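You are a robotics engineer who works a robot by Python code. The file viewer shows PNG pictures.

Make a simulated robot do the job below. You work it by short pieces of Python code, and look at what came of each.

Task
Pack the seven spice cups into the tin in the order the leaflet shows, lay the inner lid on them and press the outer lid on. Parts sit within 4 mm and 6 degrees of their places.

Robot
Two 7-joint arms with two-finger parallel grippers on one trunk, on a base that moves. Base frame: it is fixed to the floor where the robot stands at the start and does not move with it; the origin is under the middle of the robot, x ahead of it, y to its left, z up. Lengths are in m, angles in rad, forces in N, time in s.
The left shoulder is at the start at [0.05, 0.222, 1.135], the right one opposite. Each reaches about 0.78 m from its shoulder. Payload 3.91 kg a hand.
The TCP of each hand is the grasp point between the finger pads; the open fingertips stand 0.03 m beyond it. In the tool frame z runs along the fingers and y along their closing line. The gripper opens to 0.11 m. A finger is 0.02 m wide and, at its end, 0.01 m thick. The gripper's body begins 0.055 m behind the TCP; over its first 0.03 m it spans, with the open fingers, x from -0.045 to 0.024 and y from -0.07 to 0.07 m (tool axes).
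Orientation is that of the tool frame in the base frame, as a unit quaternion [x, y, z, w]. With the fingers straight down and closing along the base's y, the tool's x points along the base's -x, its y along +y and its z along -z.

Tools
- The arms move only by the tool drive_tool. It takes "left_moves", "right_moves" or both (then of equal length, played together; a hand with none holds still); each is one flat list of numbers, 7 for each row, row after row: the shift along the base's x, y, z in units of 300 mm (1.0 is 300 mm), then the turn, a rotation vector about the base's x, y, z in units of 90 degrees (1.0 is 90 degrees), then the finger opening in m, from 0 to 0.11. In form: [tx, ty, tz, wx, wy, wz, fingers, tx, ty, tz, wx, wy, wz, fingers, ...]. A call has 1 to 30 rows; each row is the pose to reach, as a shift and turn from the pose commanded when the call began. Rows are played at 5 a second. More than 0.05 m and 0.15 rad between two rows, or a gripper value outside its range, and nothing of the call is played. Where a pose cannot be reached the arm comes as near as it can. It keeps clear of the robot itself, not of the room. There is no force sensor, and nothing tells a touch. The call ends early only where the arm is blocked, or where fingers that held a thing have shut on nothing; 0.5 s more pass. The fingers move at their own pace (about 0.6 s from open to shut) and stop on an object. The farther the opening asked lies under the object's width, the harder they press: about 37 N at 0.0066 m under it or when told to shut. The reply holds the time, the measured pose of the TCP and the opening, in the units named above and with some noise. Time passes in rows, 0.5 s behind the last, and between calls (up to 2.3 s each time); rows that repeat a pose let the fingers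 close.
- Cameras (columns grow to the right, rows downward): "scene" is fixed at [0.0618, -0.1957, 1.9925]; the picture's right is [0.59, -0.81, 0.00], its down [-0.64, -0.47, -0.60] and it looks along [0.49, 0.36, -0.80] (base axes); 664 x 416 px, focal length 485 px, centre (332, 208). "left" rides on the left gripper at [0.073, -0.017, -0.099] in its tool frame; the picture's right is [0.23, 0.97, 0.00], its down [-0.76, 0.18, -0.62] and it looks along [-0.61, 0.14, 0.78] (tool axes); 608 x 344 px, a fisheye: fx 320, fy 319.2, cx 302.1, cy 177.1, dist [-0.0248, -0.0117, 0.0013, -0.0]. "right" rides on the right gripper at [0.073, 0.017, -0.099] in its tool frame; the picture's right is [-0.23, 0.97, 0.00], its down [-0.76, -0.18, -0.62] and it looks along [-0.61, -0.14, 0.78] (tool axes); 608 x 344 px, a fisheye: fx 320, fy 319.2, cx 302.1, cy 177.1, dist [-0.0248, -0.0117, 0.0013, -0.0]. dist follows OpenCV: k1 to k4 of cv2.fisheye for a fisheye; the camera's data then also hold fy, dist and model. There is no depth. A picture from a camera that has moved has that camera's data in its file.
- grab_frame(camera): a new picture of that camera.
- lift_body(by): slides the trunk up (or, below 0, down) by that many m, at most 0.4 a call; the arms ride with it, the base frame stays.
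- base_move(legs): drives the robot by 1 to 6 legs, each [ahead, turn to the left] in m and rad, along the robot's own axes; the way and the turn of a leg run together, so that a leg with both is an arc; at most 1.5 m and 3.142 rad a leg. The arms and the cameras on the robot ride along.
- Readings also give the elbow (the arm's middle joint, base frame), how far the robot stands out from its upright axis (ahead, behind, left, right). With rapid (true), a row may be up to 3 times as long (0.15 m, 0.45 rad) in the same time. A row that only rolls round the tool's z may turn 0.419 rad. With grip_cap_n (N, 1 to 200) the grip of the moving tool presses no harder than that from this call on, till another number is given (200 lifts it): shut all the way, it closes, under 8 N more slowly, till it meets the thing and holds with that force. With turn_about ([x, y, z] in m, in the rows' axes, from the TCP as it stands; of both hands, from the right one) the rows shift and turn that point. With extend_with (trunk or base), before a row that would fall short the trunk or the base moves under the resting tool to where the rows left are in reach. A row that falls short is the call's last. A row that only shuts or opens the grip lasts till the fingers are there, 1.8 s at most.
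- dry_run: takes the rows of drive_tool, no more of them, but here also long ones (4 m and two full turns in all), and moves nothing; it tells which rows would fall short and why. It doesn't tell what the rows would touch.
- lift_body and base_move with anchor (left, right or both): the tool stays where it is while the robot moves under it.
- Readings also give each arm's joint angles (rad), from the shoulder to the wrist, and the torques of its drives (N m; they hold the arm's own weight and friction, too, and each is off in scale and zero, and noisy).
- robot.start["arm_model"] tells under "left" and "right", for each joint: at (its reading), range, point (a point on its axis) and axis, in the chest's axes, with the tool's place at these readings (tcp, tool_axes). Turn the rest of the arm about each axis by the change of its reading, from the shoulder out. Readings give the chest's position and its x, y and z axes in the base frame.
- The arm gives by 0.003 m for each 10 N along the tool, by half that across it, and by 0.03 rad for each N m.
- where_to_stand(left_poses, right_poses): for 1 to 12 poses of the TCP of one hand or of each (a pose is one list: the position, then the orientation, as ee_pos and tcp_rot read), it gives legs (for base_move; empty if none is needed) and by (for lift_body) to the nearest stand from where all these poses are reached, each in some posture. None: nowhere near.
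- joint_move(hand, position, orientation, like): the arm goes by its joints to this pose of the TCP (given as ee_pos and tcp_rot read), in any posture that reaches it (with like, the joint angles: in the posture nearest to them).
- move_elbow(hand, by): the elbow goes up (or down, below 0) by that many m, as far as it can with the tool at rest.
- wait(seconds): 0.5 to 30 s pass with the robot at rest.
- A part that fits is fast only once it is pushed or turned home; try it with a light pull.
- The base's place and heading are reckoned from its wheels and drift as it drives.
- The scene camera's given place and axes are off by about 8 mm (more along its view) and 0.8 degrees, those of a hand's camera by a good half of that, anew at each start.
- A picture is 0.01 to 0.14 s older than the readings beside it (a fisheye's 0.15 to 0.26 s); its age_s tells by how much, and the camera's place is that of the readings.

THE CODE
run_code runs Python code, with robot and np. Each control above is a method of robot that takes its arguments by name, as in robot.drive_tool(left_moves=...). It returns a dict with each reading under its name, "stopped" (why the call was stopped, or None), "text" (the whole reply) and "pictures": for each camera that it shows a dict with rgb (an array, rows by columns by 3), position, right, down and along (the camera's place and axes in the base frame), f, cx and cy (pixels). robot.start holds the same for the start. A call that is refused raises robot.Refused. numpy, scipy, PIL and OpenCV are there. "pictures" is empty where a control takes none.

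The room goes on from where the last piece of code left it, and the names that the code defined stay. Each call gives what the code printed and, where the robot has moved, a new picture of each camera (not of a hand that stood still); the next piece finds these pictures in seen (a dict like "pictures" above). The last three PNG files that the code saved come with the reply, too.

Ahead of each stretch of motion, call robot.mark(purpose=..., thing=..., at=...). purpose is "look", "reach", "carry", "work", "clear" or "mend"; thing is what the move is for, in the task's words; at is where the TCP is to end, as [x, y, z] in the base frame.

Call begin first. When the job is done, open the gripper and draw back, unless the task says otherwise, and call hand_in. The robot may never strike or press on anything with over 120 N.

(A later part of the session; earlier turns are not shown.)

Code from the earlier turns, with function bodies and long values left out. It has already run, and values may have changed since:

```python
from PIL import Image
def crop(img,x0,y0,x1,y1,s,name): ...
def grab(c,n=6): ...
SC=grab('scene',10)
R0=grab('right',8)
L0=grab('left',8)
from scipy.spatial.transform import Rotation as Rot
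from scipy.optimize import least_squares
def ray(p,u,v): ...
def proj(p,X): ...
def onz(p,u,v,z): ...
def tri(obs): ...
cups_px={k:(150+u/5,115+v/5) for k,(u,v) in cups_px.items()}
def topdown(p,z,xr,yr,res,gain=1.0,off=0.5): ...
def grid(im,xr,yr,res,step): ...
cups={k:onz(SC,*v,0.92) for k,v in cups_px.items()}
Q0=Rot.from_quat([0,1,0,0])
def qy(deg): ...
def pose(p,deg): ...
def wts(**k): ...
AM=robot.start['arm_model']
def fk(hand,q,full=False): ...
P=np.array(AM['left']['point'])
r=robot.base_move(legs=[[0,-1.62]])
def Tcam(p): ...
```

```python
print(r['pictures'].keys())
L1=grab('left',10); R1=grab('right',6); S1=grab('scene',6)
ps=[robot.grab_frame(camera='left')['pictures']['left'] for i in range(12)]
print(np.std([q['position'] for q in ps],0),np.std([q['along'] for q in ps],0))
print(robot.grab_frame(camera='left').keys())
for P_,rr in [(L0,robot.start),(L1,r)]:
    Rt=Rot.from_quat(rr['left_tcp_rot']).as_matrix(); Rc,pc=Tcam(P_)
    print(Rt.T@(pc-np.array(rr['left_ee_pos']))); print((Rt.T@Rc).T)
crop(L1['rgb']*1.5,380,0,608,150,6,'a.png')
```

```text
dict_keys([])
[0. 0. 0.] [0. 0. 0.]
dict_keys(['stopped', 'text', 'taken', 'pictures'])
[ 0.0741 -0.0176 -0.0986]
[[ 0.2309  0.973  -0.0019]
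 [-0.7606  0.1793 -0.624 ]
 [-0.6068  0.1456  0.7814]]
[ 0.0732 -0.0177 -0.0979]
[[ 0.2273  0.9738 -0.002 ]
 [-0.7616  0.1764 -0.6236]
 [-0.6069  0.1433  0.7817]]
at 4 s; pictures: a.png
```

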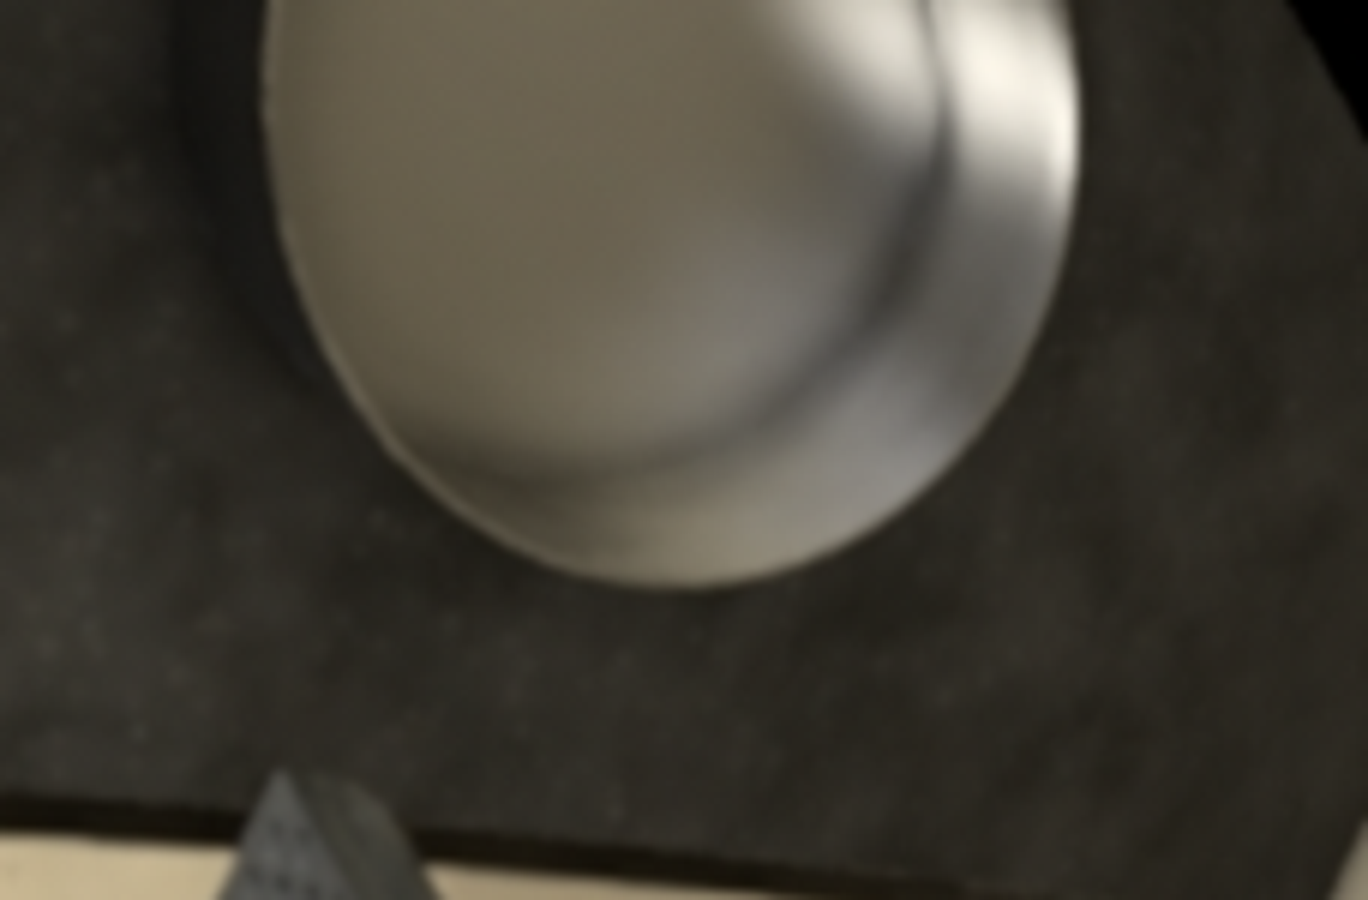

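```python
az=np.radians(-13.2); el=np.radians(38.56)
Rz_=Rot.from_euler('z',az).as_matrix()
RM=Rz_@np.array([[0,1,0],[-np.cos(el),0,-np.sin(el)],[-np.sin(el),0,np.cos(el)]]).T
PM=np.array([0.0733,-0.0172,-0.0987]); print(RM.T)
def toolpose(p):
    Rc,pc=Tcam(p); Rt=Rc@RM.T; return pc-Rt@PM,Rot.from_matrix(Rt)
def now():
    return toolpose(robot.grab_frame(camera='left')['pictures']['left'])
def ypr(R): return np.degrees((R*Q0.inv()).as_euler('ZYX'))
LOG=[]
def rows_from(p0,R0_,poses):
    out=[]
    for p,R,g in poses:
        out+=list((np.array(p)-p0)/0.3)+list((R*R0_.inv()).as_rotvec()/(np.pi/2))+[g]
    return [float(a) for a in out]
p0,Rn=now(); print(p0,ypr(Rn))
h=-1.678
for back,tg,yaw in [(0.38,cups['tan'],-54),(0.38,cups['tan'],-20)]:
    sh=-back*np.array([np.cos(h),np.sin(h),0])
    t=tg-sh
    rr=robot.dry_run(left_moves=rows_from(p0,Rn,[([t[0],t[1],1.04],qy(yaw),0.09),([t[0],t[1],0.935],qy(yaw),0.09)]))
    print(rr['text'])
```

```text
[[ 0.2284  0.9736  0.    ]
 [-0.7613  0.1786 -0.6233]
 [-0.6069  0.1423  0.782 ]]
[ 0.4763 -0.3063  1.1229] [-96.1392   0.0837   0.0328]
every row is in reach
every row is in reach
at 4 s; pictures: scene
```

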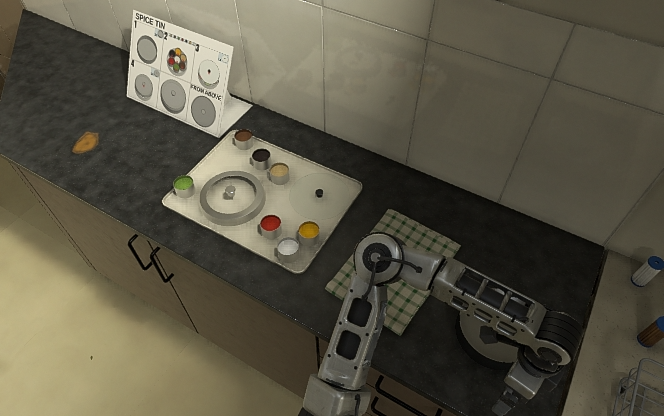

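```python
robot.mark(purpose='reach',thing='tan spice cup',at=[0.739,0.495,0.94])
r=robot.base_move(legs=[[-0.38,0]]); print(r['text'])
L2=grab('left',10); S2=grab('scene',6)
crop(S2['rgb']*1.4,0,200,400,416,4,'a.png')
```

```text
time: 6.9
left_ee_pos: [0.5178, 0.0668, 1.1223]
left_tcp_rot: [0.742, 0.67, 0.001, 0.0]
left_grip_width: 0.11
left_joint angles: [0.55, 2.265, -0.504, 1.815, 2.169, -1.574, -0.113]
left_joint torques: [1.88, 9.34, 6.09, -4.0, 0.05, -0.1, -0.01]
left_elbow: [0.4991, 0.3536, 1.2988]
right_ee_pos: [-0.1124, -0.0046, 1.1037]
right_tcp_rot: [0.743, 0.669, 0.0, 0.0]
right_grip_width: 0.1099
right_joint angles: [1.84, 0.599, -1.358, 1.831, -1.251, 1.855, -1.836]
right_joint torques: [11.42, -1.54, 4.91, -2.04, 0.11, 0.12, -0.25]
right_elbow: [-0.3602, 0.116, 1.2089]
trunk travel left (down, up): [-0.377, 0.106]
robot x, y, heading: [0.0412, 0.3698, -1.675]
stands out: [0.433, 0.293, 0.576, 0.437]
chest position: [0.0396, 0.3698, 1.1344]
chest axes: [[-0.1017, -0.9948, -0.0004], [0.9948, -0.1017, 0.0], [0.0, -0.0004, 1.0]]
at 7 s; pictures: scene, right, left, a.png
```

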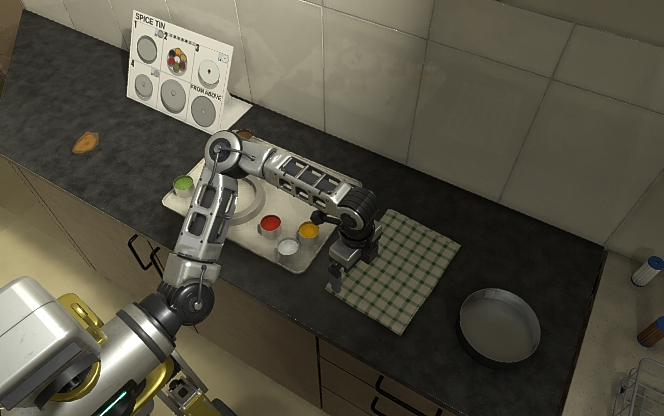

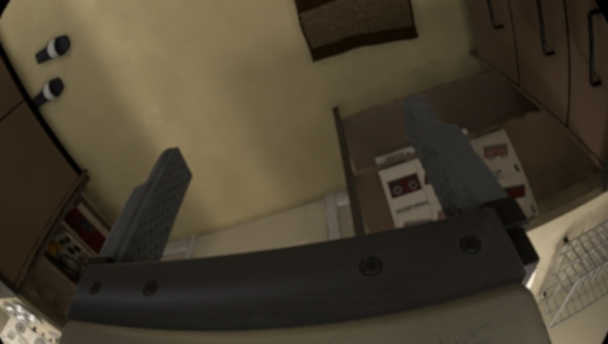

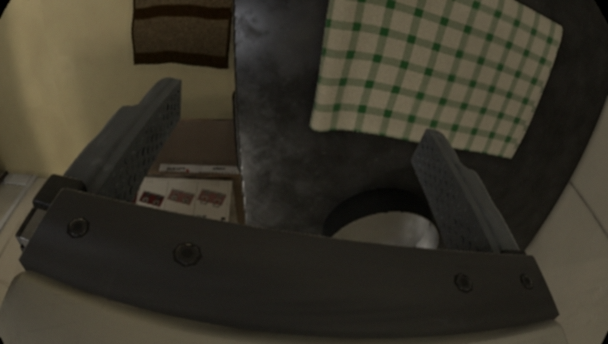

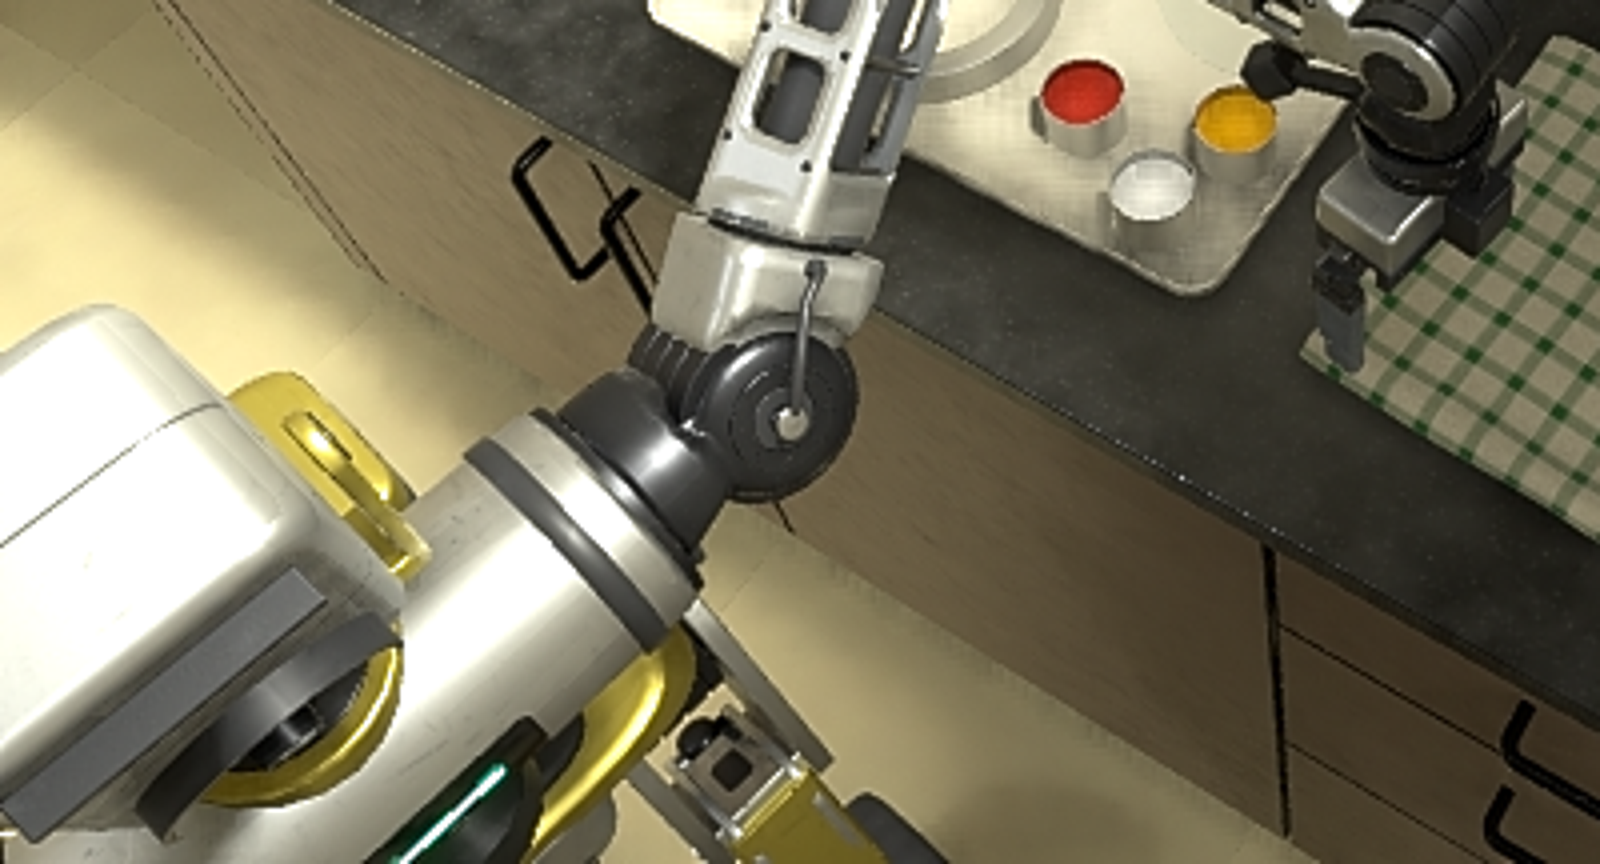

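```python
R2=grab('right',6)
xr=(-0.6,0.7);yr=(-1.0,0.9)
a=topdown(L2,0,xr,yr,0.002,1.5);b=topdown(R2,0,xr,yr,0.002,1.5);c=topdown(S2,0.1,xr,yr,0.001,1.3)
Image.fromarray(np.vstack([grid(a,xr,yr,0.002,0.1),grid(b,xr,yr,0.002,0.1)])).save('a.png')
Image.fromarray(grid(c,xr,yr,0.001,0.1)).save('b.png')
print(tri([(L2,133,63),(R2,313,61)]),tri([(L2,227,68),(R2,417,37)]))
print(tri([(L1,135,33),(R2,335,108),(R1,315,22)]))
```

```text
(array([-0.1722, -0.2998,  0.001 ]), [array([0. , 1.8]), array([-0.8, -1.8])]) (array([ 0.2565, -0.3192, -0.0155]), [array([-0.1,  2.2]), array([-0.8, -2.1])])
(array([-0.1539, -0.5097,  0.0641]), [array([1. , 0.7]), array([-1.2,  2. ]), array([-0. , -2.6])])
at 7 s; pictures: a.png, b.png
```

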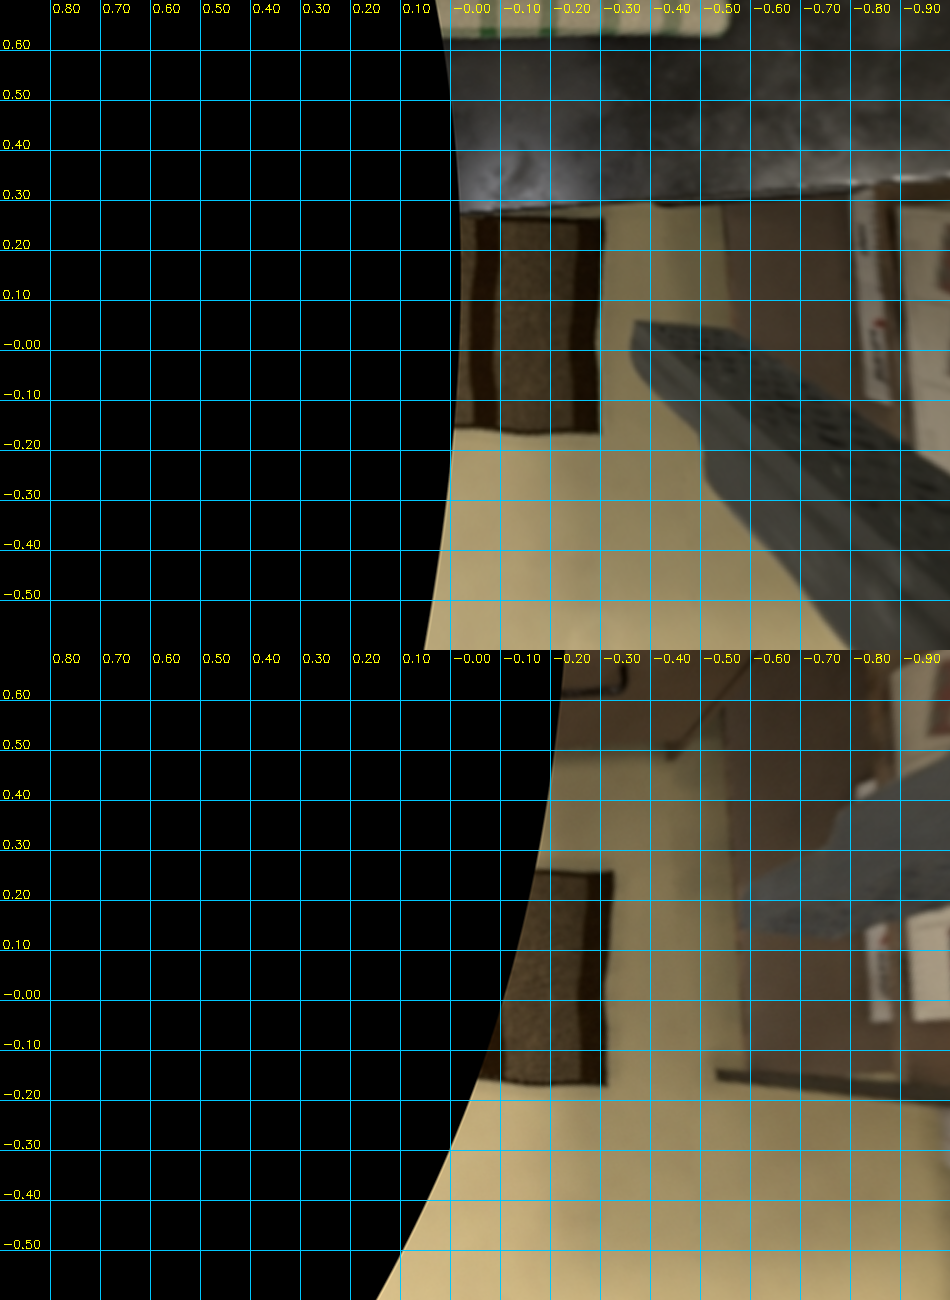

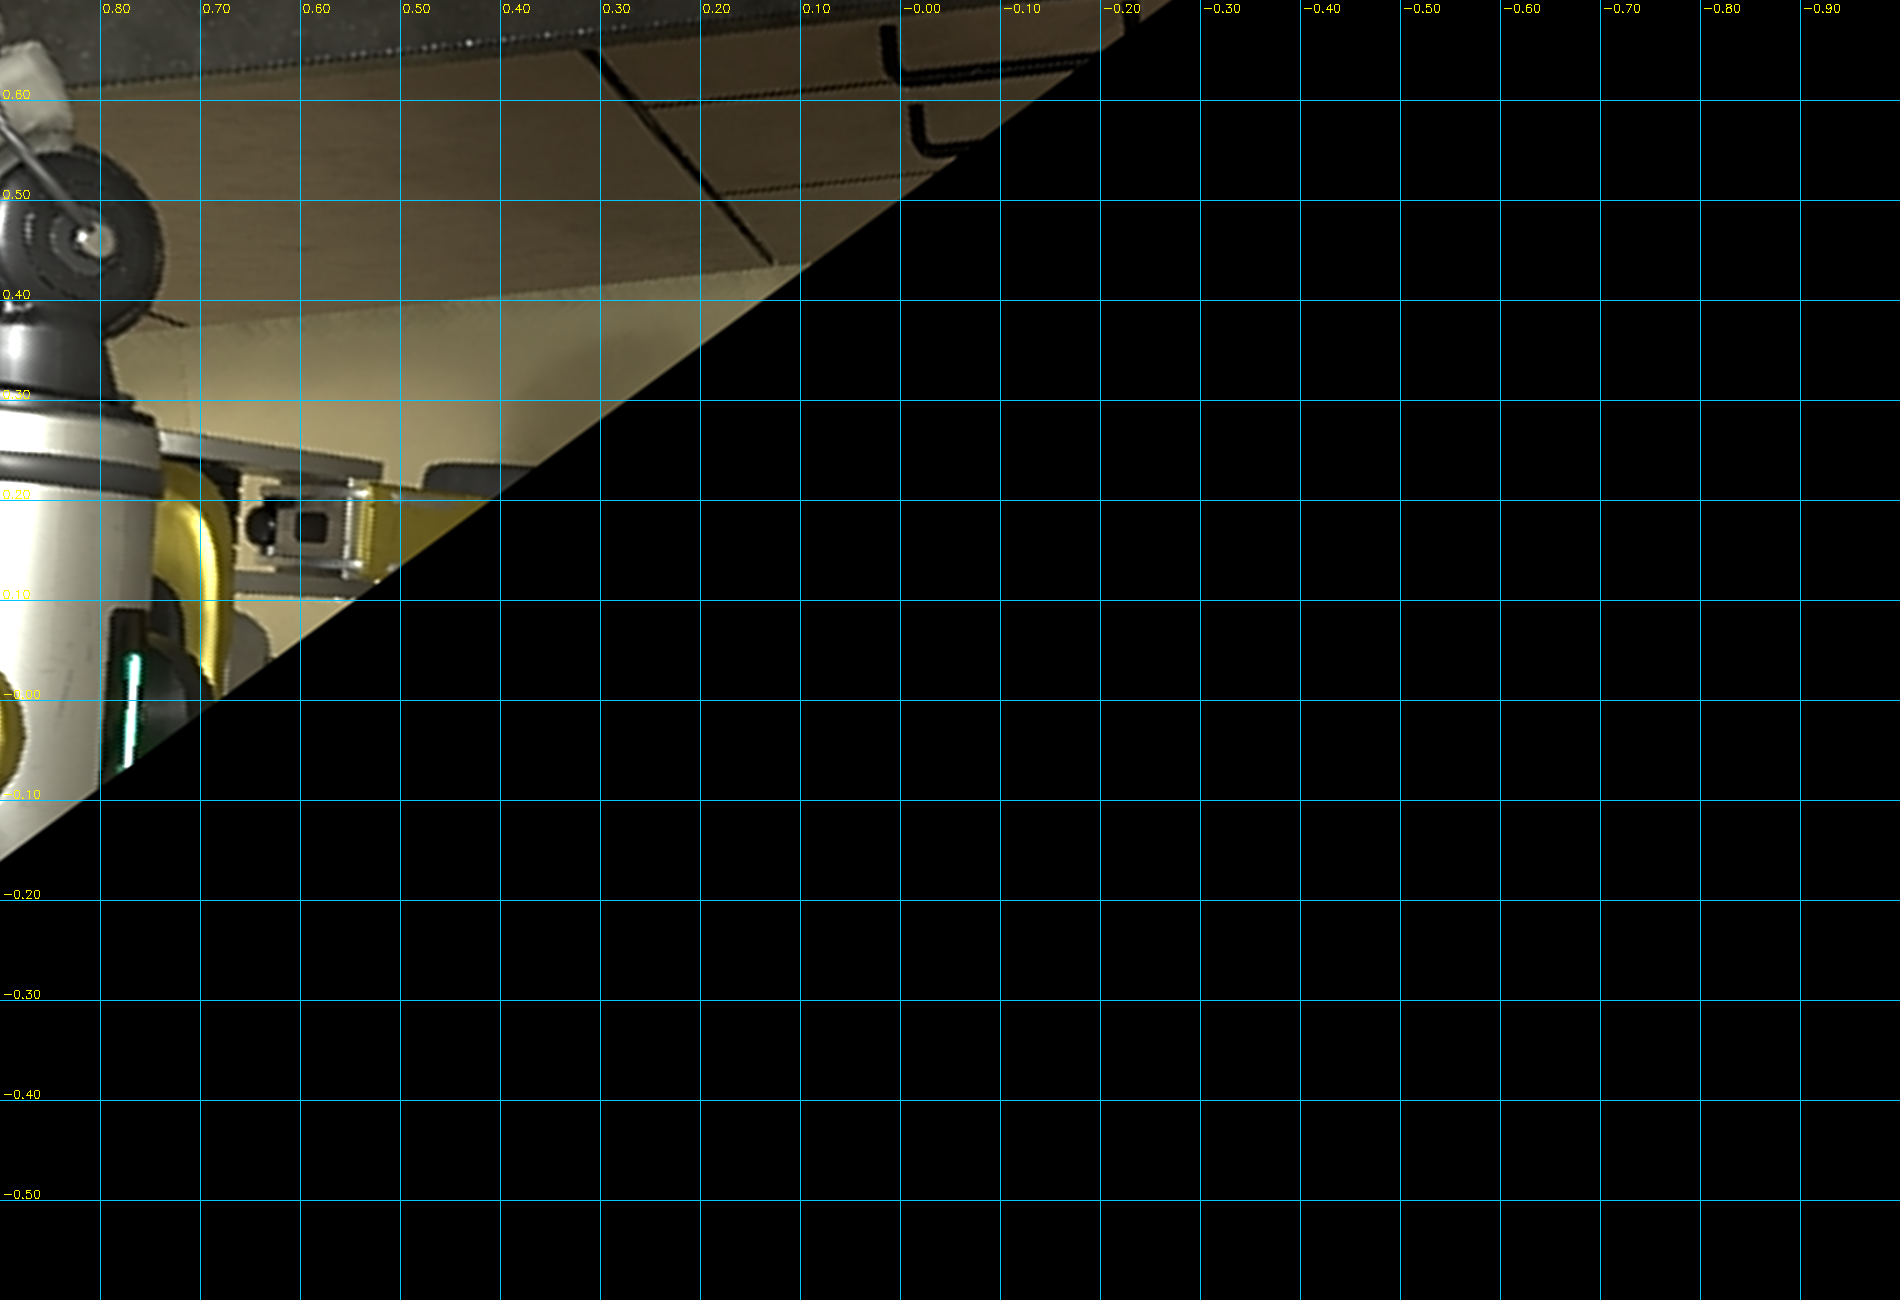

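```python
from scipy.interpolate import PchipInterpolator
from scipy.spatial.transform import Slerp
G=[0.11]
def plan(wps,step=0.045,astep=0.13,ease=True,nmin=1,start=None):
    # wps: list of (pos, Rotation or yaw, grip); smooth path from the present pose
    p0,Rn=start if start is not None else now()
    Ps=[p0];Rs=[Rn];Gs=[G[0]]
    for p,R,g in wps:
        Ps.append(np.array(p,float));Rs.append(R if isinstance(R,Rot) else qy(R));Gs.append(Gs[-1] if g is None else g)
    Ps=np.array(Ps)
    d=[max(np.linalg.norm(Ps[i+1]-Ps[i])/step,(Rs[i+1]*Rs[i].inv()).magnitude()/astep,1e-3) for i in range(len(wps))]
    s=np.r_[0,np.cumsum(d)]
    f=PchipInterpolator(s,Ps); sl=Slerp(s,Rot.concatenate(Rs))
    n=max(nmin,int(np.ceil(s[-1])))
    while True:
        w=np.ones(n)
        if ease and n>=3: w[0]=0.5;w[-1]=0.4
        if ease and n>=6: w[1]=0.85;w[-2]=0.75
        u=np.minimum(np.cumsum(w)/w.sum()*s[-1],s[-1])
        pp=np.vstack([p0,f(u)]); RR=sl(np.r_[0,u])
        if np.linalg.norm(np.diff(pp,axis=0),axis=1).max()<=step*1.05 and (RR[1:]*RR[:-1].inv()).magnitude().max()<=astep*1.05: break
        n+=1
    return rows_from(p0,Rn,[(pp[i+1],RR[i+1],float(np.interp(u[i],s,Gs))) for i in range(n)]),Gs[-1]
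def go(wps,dry=False,**k):
    kw={a:k.pop(a) for a in ['grip_cap_n'] if a in k}
    rows,g=plan(wps,**k)
    t=robot.dry_run(left_moves=rows)['text']
    if dry or 'every row is in reach' not in t:
        print(len(rows)//7,t); return None
    r=robot.drive_tool(left_moves=rows,**kw); G[0]=g
    report(r,len(rows)//7); return r
def report(r,n=None):
    p,R=now(); LOG.append(r)
    print('rows',n,'stopped',r['stopped'],'t',r['time'],'pos',p,'read',r['left_ee_pos'],'ypr',ypr(R).round(2),'grip',r['left_grip_width'])
    print('  q',r['left_joint angles'],'tq',r['left_joint torques'],'elbow',r['left_elbow'],'base',r['robot x, y, heading'],'chest z',r['chest position'][2])
robot.mark(purpose='reach',thing='tan spice cup',at=[0.739,0.495,0.94])
r=go([([0.68,0.44,1.09],-72,0.09)])
VA=grab('left',10)
def show(p,name='a.png',gain=1.0,s=3,box=(0,0,608,344)):
    crop(p['rgb']*gain,*box,s,name)
show(VA)
```

```text
11 left hand would fall short: row 8, 9, 10, 11 (row 8: joint 2, 6 at its end (1 is at the shoulder); short by 0.037 m and 0.035 rad; another posture of the arm reaches the last pose; with extend_with the robot looks for a place from which the rows are in reach)
at 7 s; pictures: scene, a.png
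```

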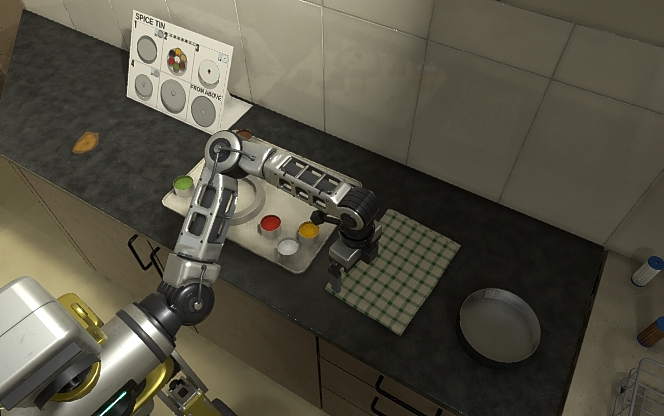

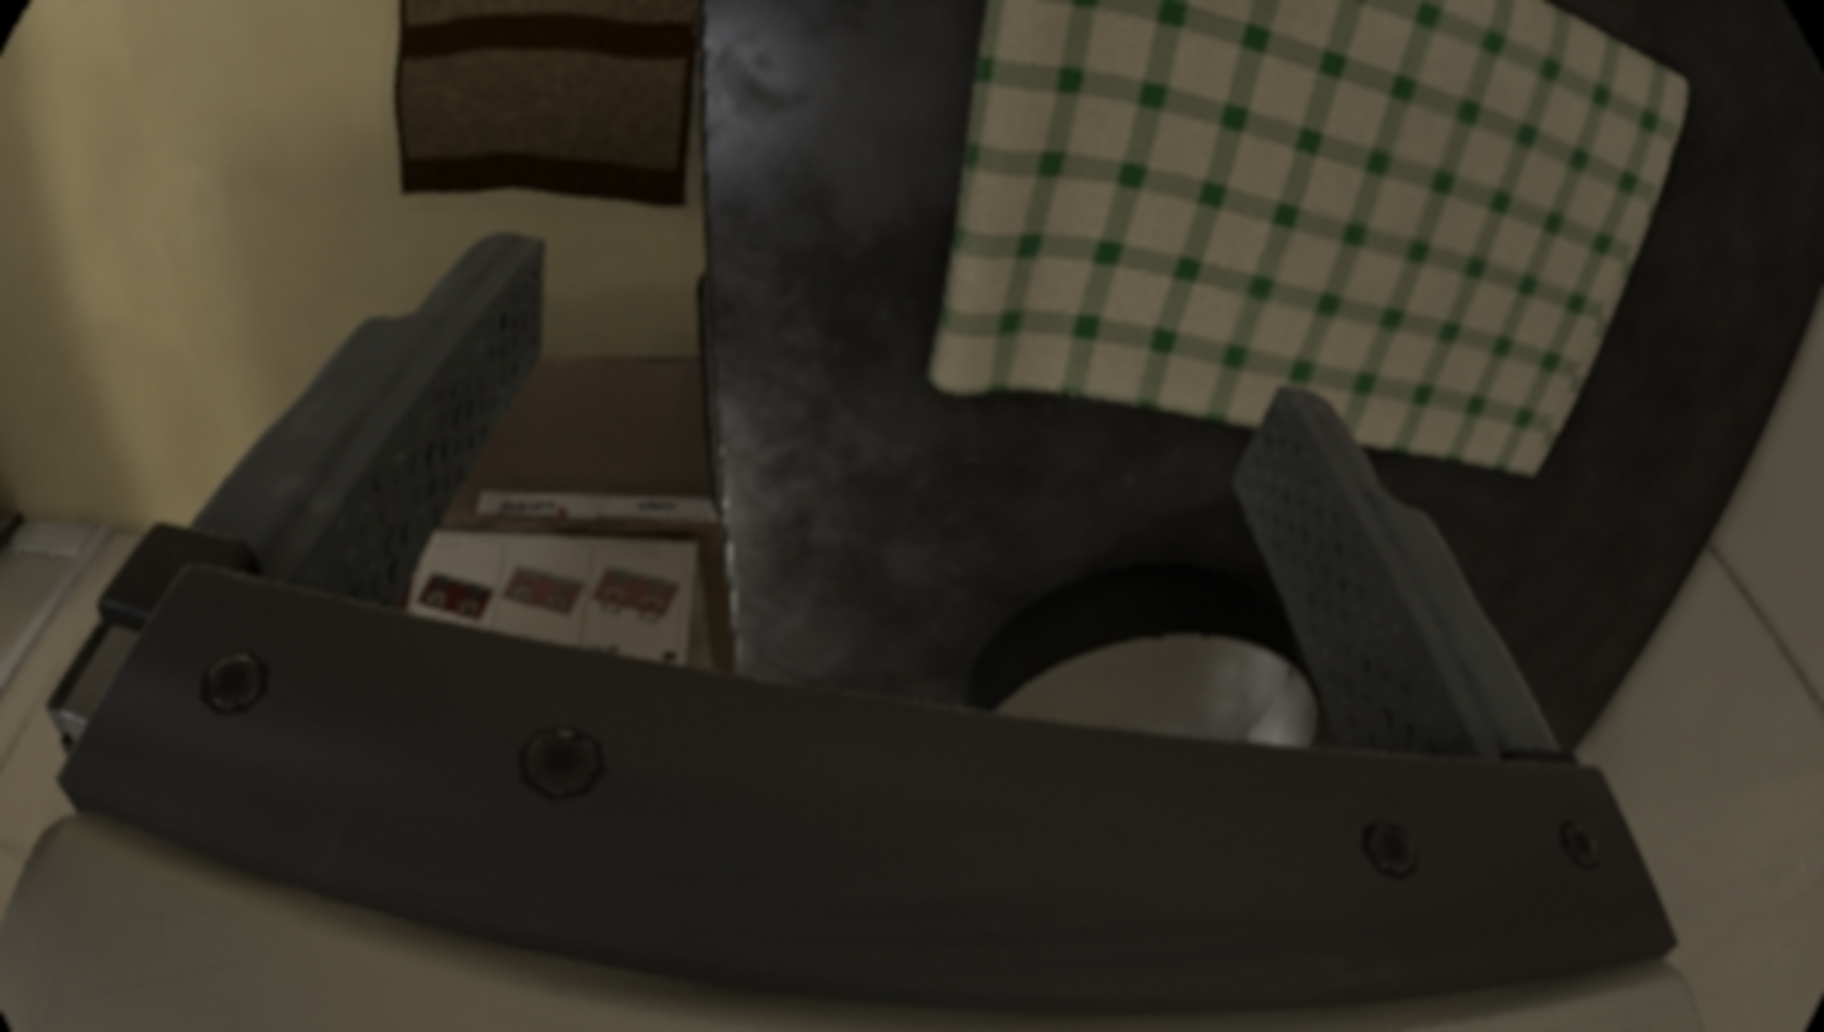

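```python
for w in [[([0.71,0.45,1.06],-72,0.09)],[([0.72,0.46,1.05],-72,0.09)],[([0.68,0.25,1.07],-85,0.1),([0.72,0.46,1.06],-72,0.09)],[([0.68,0.25,1.07],-85,0.1),([0.72,0.46,1.06],-72,0.09),([0.739,0.495,0.99],-54,0.08),([0.739,0.495,0.935],-54,0.08)],[([0.739,0.495,1.04],-54,0.08)]]:
    go(w,dry=True)
```

```text
11 left hand would fall short: row 9, 10, 11 (row 9: joint 2, 6 at its end (1 is at the shoulder); short by 0.046 m and 0.052 rad; another posture of the arm reaches the last pose; with extend_with the robot looks for a place from which the rows are in reach)
11 left hand would fall short: row 9 (row 9: joint 2, 6 at its end (1 is at the shoulder); short by 0.036 m and 0.035 rad; another posture of the arm reaches the last pose; with extend_with the robot looks for a place from which the rows are in reach)
12 every row is in reach
17 every row is in reach
12 every row is in reach
at 7 s; pictures: scene
```

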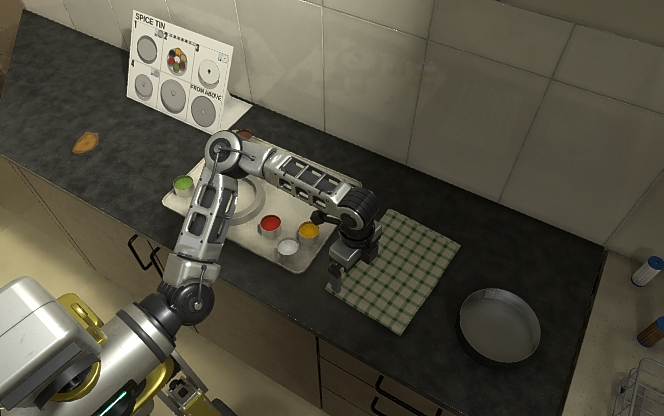

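```python
robot.mark(purpose='reach',thing='tan spice cup',at=[0.739,0.495,0.94])
r=go([([0.68,0.25,1.07],-85,0.1),([0.72,0.46,1.06],-72,0.09)])
VA=grab('left',10); show(VA)
```

```text
rows 12 stopped None t 10.6 pos [0.7203 0.4601 1.0586] read [0.7209, 0.4609, 1.0601] ypr [-72.02   0.09   0.19] grip 0.0892
  q [1.571, 2.559, -1.152, 1.204, 1.412, -1.958, -0.969] tq [-8.84, 0.07, 6.05, 0.24, 0.07, -0.09, 0.0] elbow [0.457, 0.5181, 1.1406] base [0.0416, 0.3726, -1.676] chest z 1.1359
at 11 s; pictures: scene, left, a.png
```

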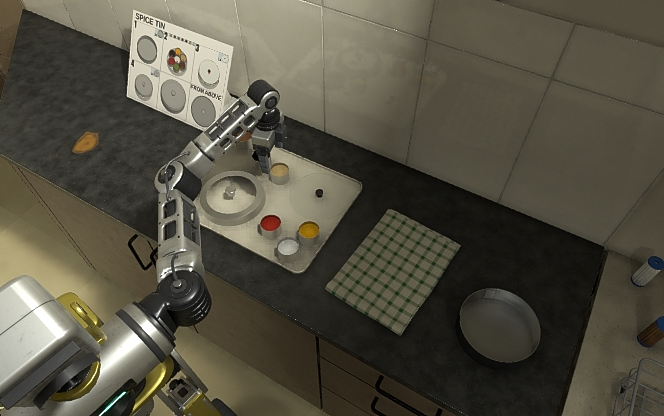

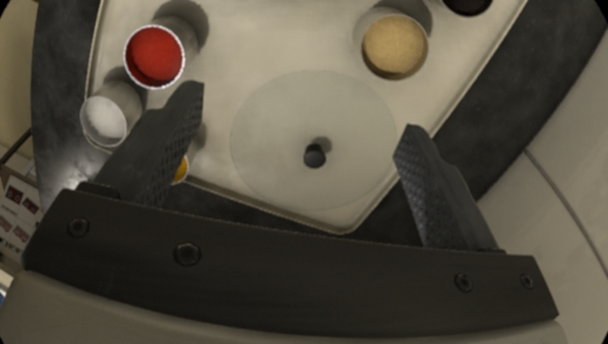

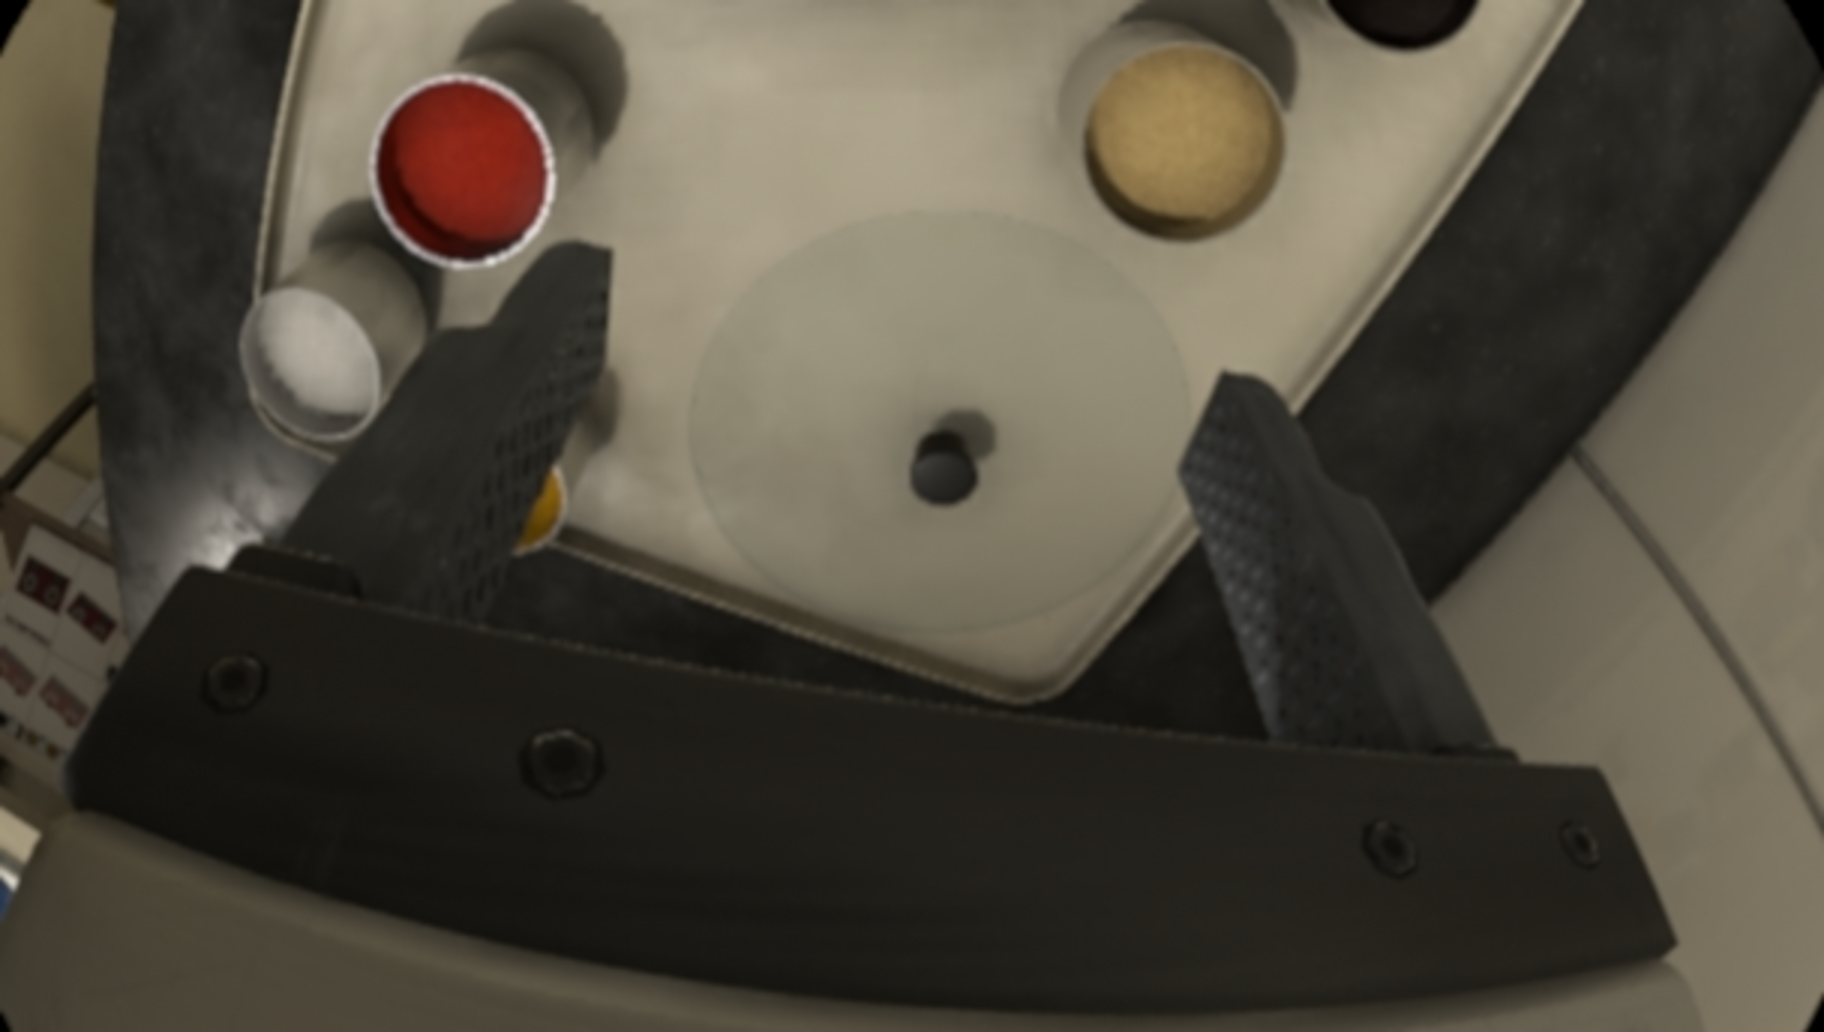

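```python
def mkcam(base,Rc,pc):
    q=dict(base); q['right'],q['down'],q['along']=Rc[:,0],Rc[:,1],Rc[:,2]; q['position']=pc; return q
TC=mkcam(VA,RM,PM)
fo=[((0.01,-0.055,0.03),(545,238)),((-0.01,-0.055,0.03),(541,355)),((0.01,0.055,0.03),(1281,389)),((-0.01,0.055,0.03),(1234,481)),
((0.01,-0.0446,0.03),(613,250)),((-0.01,-0.0446,0.03),(606,368)),((0.01,0.0446,0.03),(1223,371)),((-0.01,0.0446,0.03),(1178,468))]
for X,uv in fo: print(proj(TC,X),np.array(uv)/3,proj(TC,X)-np.array(uv)/3)
def res(x): 
    c=mkcam(VA,RM,PM+x[:3]); return np.concatenate([proj(c,np.array(X)*[x[3],1,1])-np.array(uv)/3 for X,uv in fo])
s=least_squares(res,[0,0,0,1]); print(s.x,s.fun)
for z in [0.91,0.92,0.93]: print(z,onz(VA,1184/3,141/3,z),onz(VA,462/3,170/3,z),onz(VA,310/3,363/3,z))
print(tri([(SC,*cups_px['tan']),(VA,1184/3,141/3)]),tri([(SC,*cups_px['red']),(VA,462/3,170/3)]),tri([(SC,*cups_px['white']),(VA,310/3,363/3)]))
show(VA,'a.png',1.5,10,(140,60,240,160));show(VA,'b.png',1.5,10,(370,105,470,205));show(VA,'c.png',1.2,10,(340,0,450,100))
```

```text
[188.3486  91.2455] [181.6667  79.3333] [ 6.6819 11.9122]
[186.4675 128.4262] [180.3333 118.3333] [ 6.1342 10.0929]
[415.623 138.282] [427.     129.6667] [-11.377    8.6153]
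[400.2282 169.6256] [411.3333 160.3333] [-11.1052   9.2922]
[210.0269  94.6468] [204.3333  83.3333] [ 5.6936 11.3135]
[206.7393 131.9309] [202.     122.6667] [4.7393 9.2642]
[397.1991 133.5255] [407.6667 123.6667] [-10.4676   9.8589]
[382.4867 165.8511] [392.6667 156.    ] [-10.18     9.8511]
[-0.01    0.0009  0.008   0.9332] [ 0.2743 -0.6717 -0.2387 -1.4815 -0.2723  0.7358 -0.3713  1.8993  0.8957 -1.2369 -0.0719 -2.1737 -0.3515  1.3559 -0.4945  1.9724]
0.91 [0.7781 0.5091 0.91  ] [0.6089 0.4034 0.91  ] [0.5755 0.3153 0.91  ]
0.92 [0.7742 0.5097 0.92  ] [0.6118 0.4083 0.92  ] [0.5798 0.3237 0.92  ]
0.93 [0.7703 0.5103 0.93  ] [0.6147 0.4132 0.93  ] [0.5841 0.3322 0.93  ]
(array([0.7716, 0.5123, 0.892 ]), [array([ 3.4, -2.8]), array([ -9.4, -12.5])]) (array([0.5974, 0.4   , 0.8926]), [array([ 2.8, -0.8]), array([-4. , -7.3])]) (array([0.5643, 0.3101, 0.8978]), [array([ 2.8, -1. ]), array([-3.7, -6. ])])
at 11 s; pictures: a.png, b.png, c.png
```

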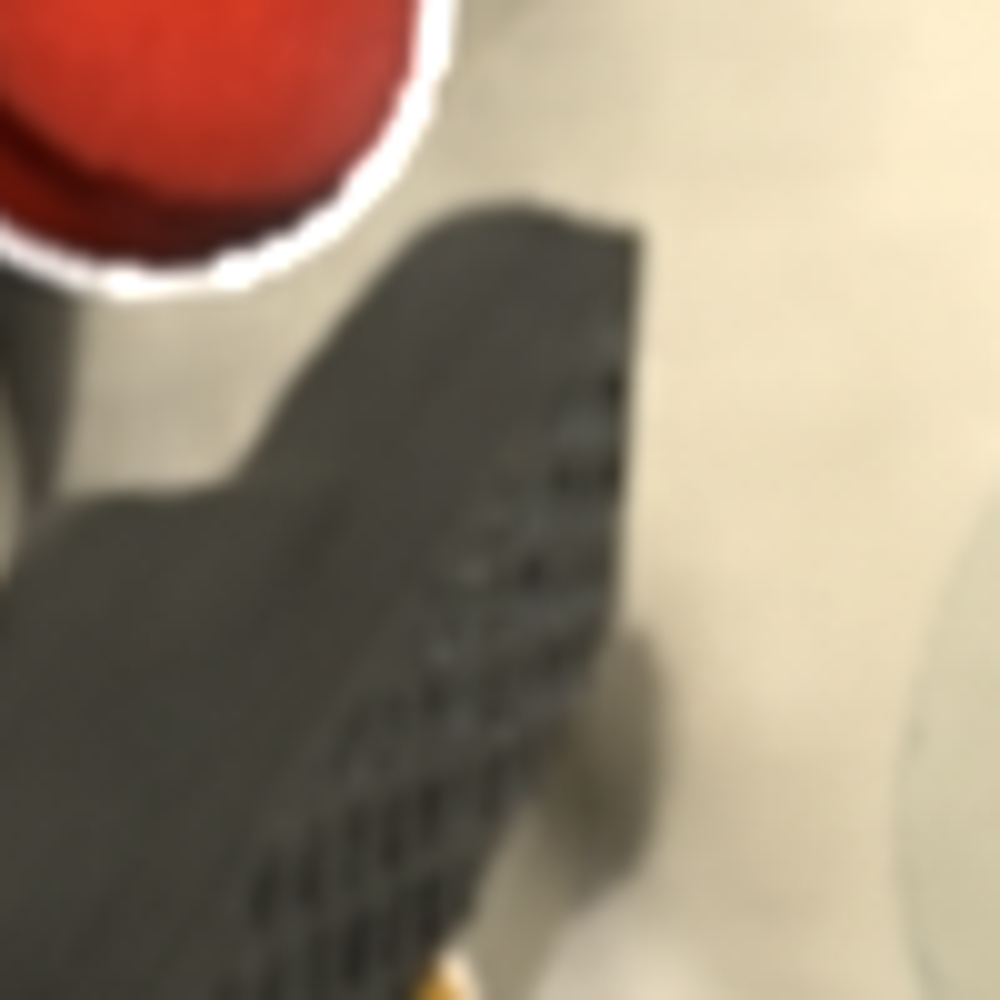

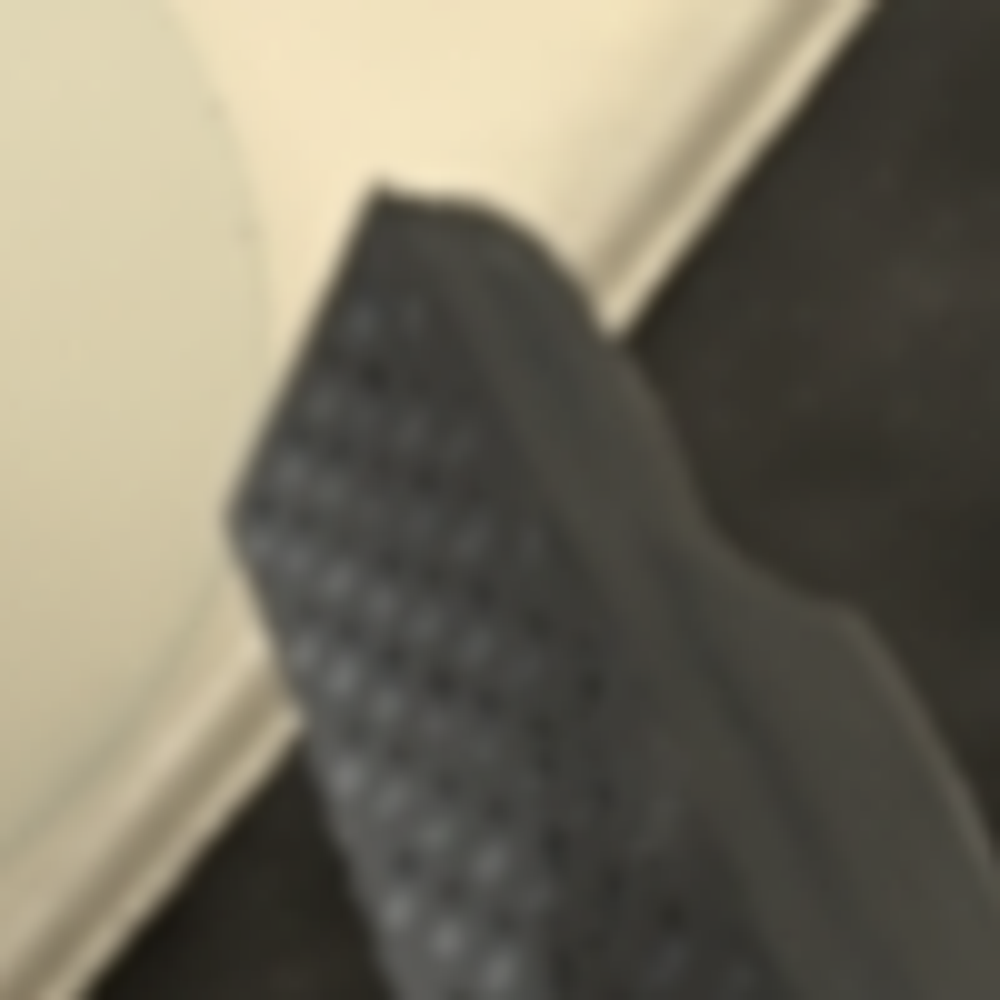

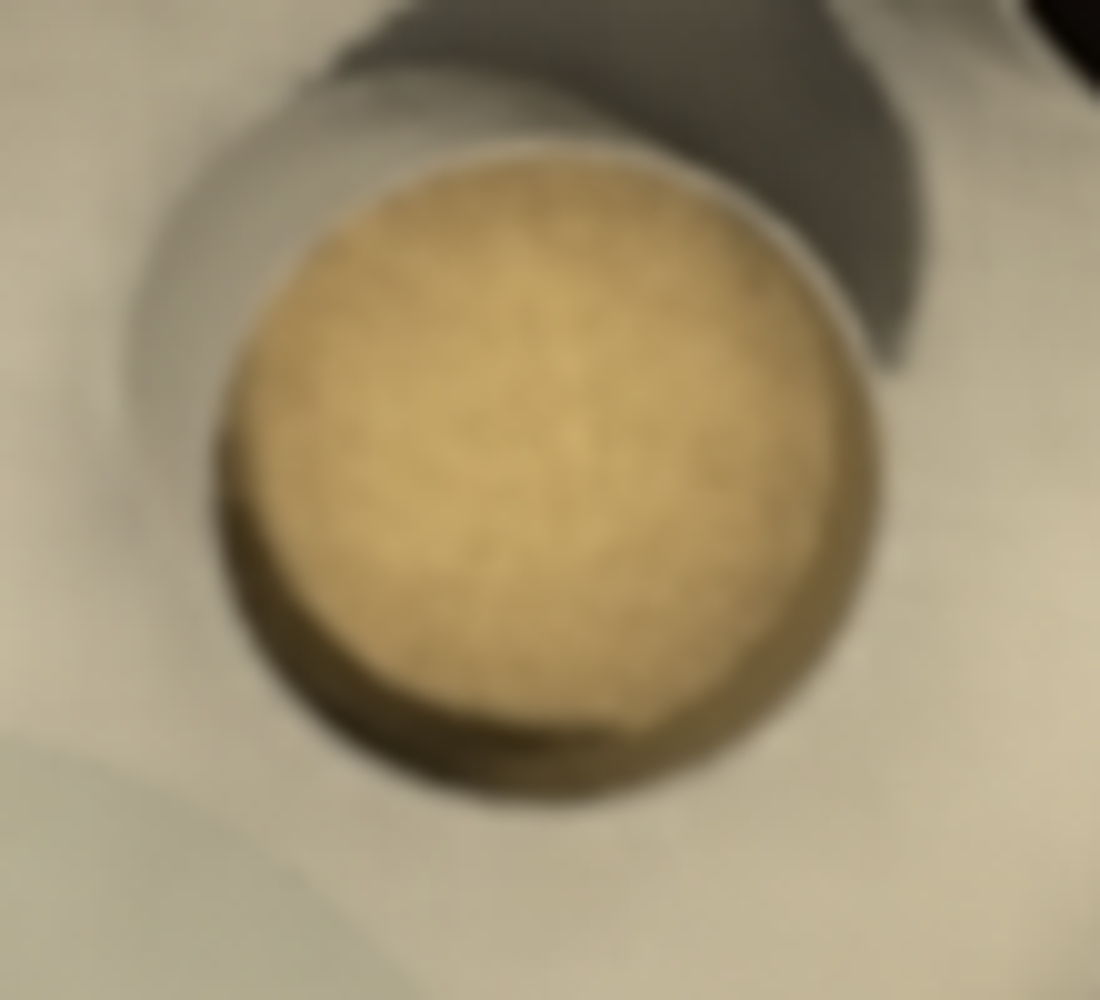

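```python
CAL=np.array([-0.009,0.001,0.007,0,0,0.])
def cal(p,c=None):
    c=CAL if c is None else c
    t,R=toolpose(p); Rt=R.as_matrix()
    return mkcam(p,Rt@Rot.from_rotvec(c[3:6]).as_matrix()@RM,t+Rt@(PM+c[:3]))
for z in [0.90,0.91,0.92,0.93]: print(z,onz(cal(VA),1184/3,141/3,z))
# right camera check of finger geometry
Rt=Rot.from_quat(robot.start['right_tcp_rot']).as_matrix(); Rc,pc=Tcam(R0); RMr=Rt.T@Rc; PMr=PM*[1,-1,1]
fr=[((0.01,-0.055,0.03),(533,447)),((-0.01,-0.055,0.03),(578,527)),((0.01,0.055,0.03),(1210,297)),((-0.01,0.055,0.03),(1217,408))]
s=least_squares(lambda x:np.concatenate([proj(mkcam(VA,RMr,PMr+x[:3]),np.array(X)*[x[3],1,1])-np.array(uv)/3 for X,uv in fr]),[0,0,0,1]); print(s.x,s.fun)
c=onz(cal(VA),1184/3,141/3,0.915)
go([([c[0],c[1],1.0],-50,0.08),([c[0],c[1],0.925],-50,0.08)],dry=True)
```

```text
0.9 [0.783  0.5007 0.9   ]
0.91 [0.7791 0.5013 0.91  ]
0.92 [0.7752 0.5019 0.92  ]
0.93 [0.7713 0.5025 0.93  ]
[0.0018 0.0066 0.0022 0.9452] [-0.1469 -1.5778 -0.1265  0.6763  0.0697  1.3469  0.0666 -0.5075]
6 every row is in reach
at 11 s; pictures: scene
```

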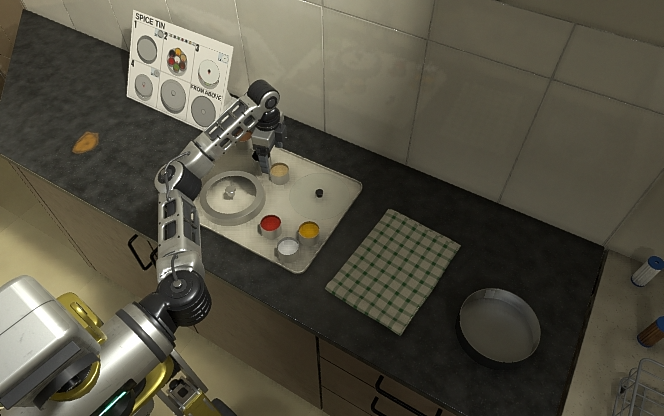

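```python
robot.mark(purpose='reach',thing='tan spice cup',at=[0.777,0.502,0.93])
r=go([([c[0],c[1],0.995],-50,0.08)])
VB=grab('left',10); show(VB); SB=grab('scene',6)
```

```text
rows 4 stopped None t 11.8 pos [0.7783 0.5012 0.9983] read [0.7774, 0.5018, 0.9981] ypr [-50.06  -0.08  -0.15] grip 0.0809
  q [1.604, 2.379, -1.248, 0.721, 1.295, -1.778, -0.89] tq [-8.21, 0.62, 3.98, 1.46, -0.06, 0.05, 0.01] elbow [0.4947, 0.4768, 1.1322] base [0.0416, 0.3726, -1.676] chest z 1.1359
at 12 s; pictures: scene, left, a.png
```

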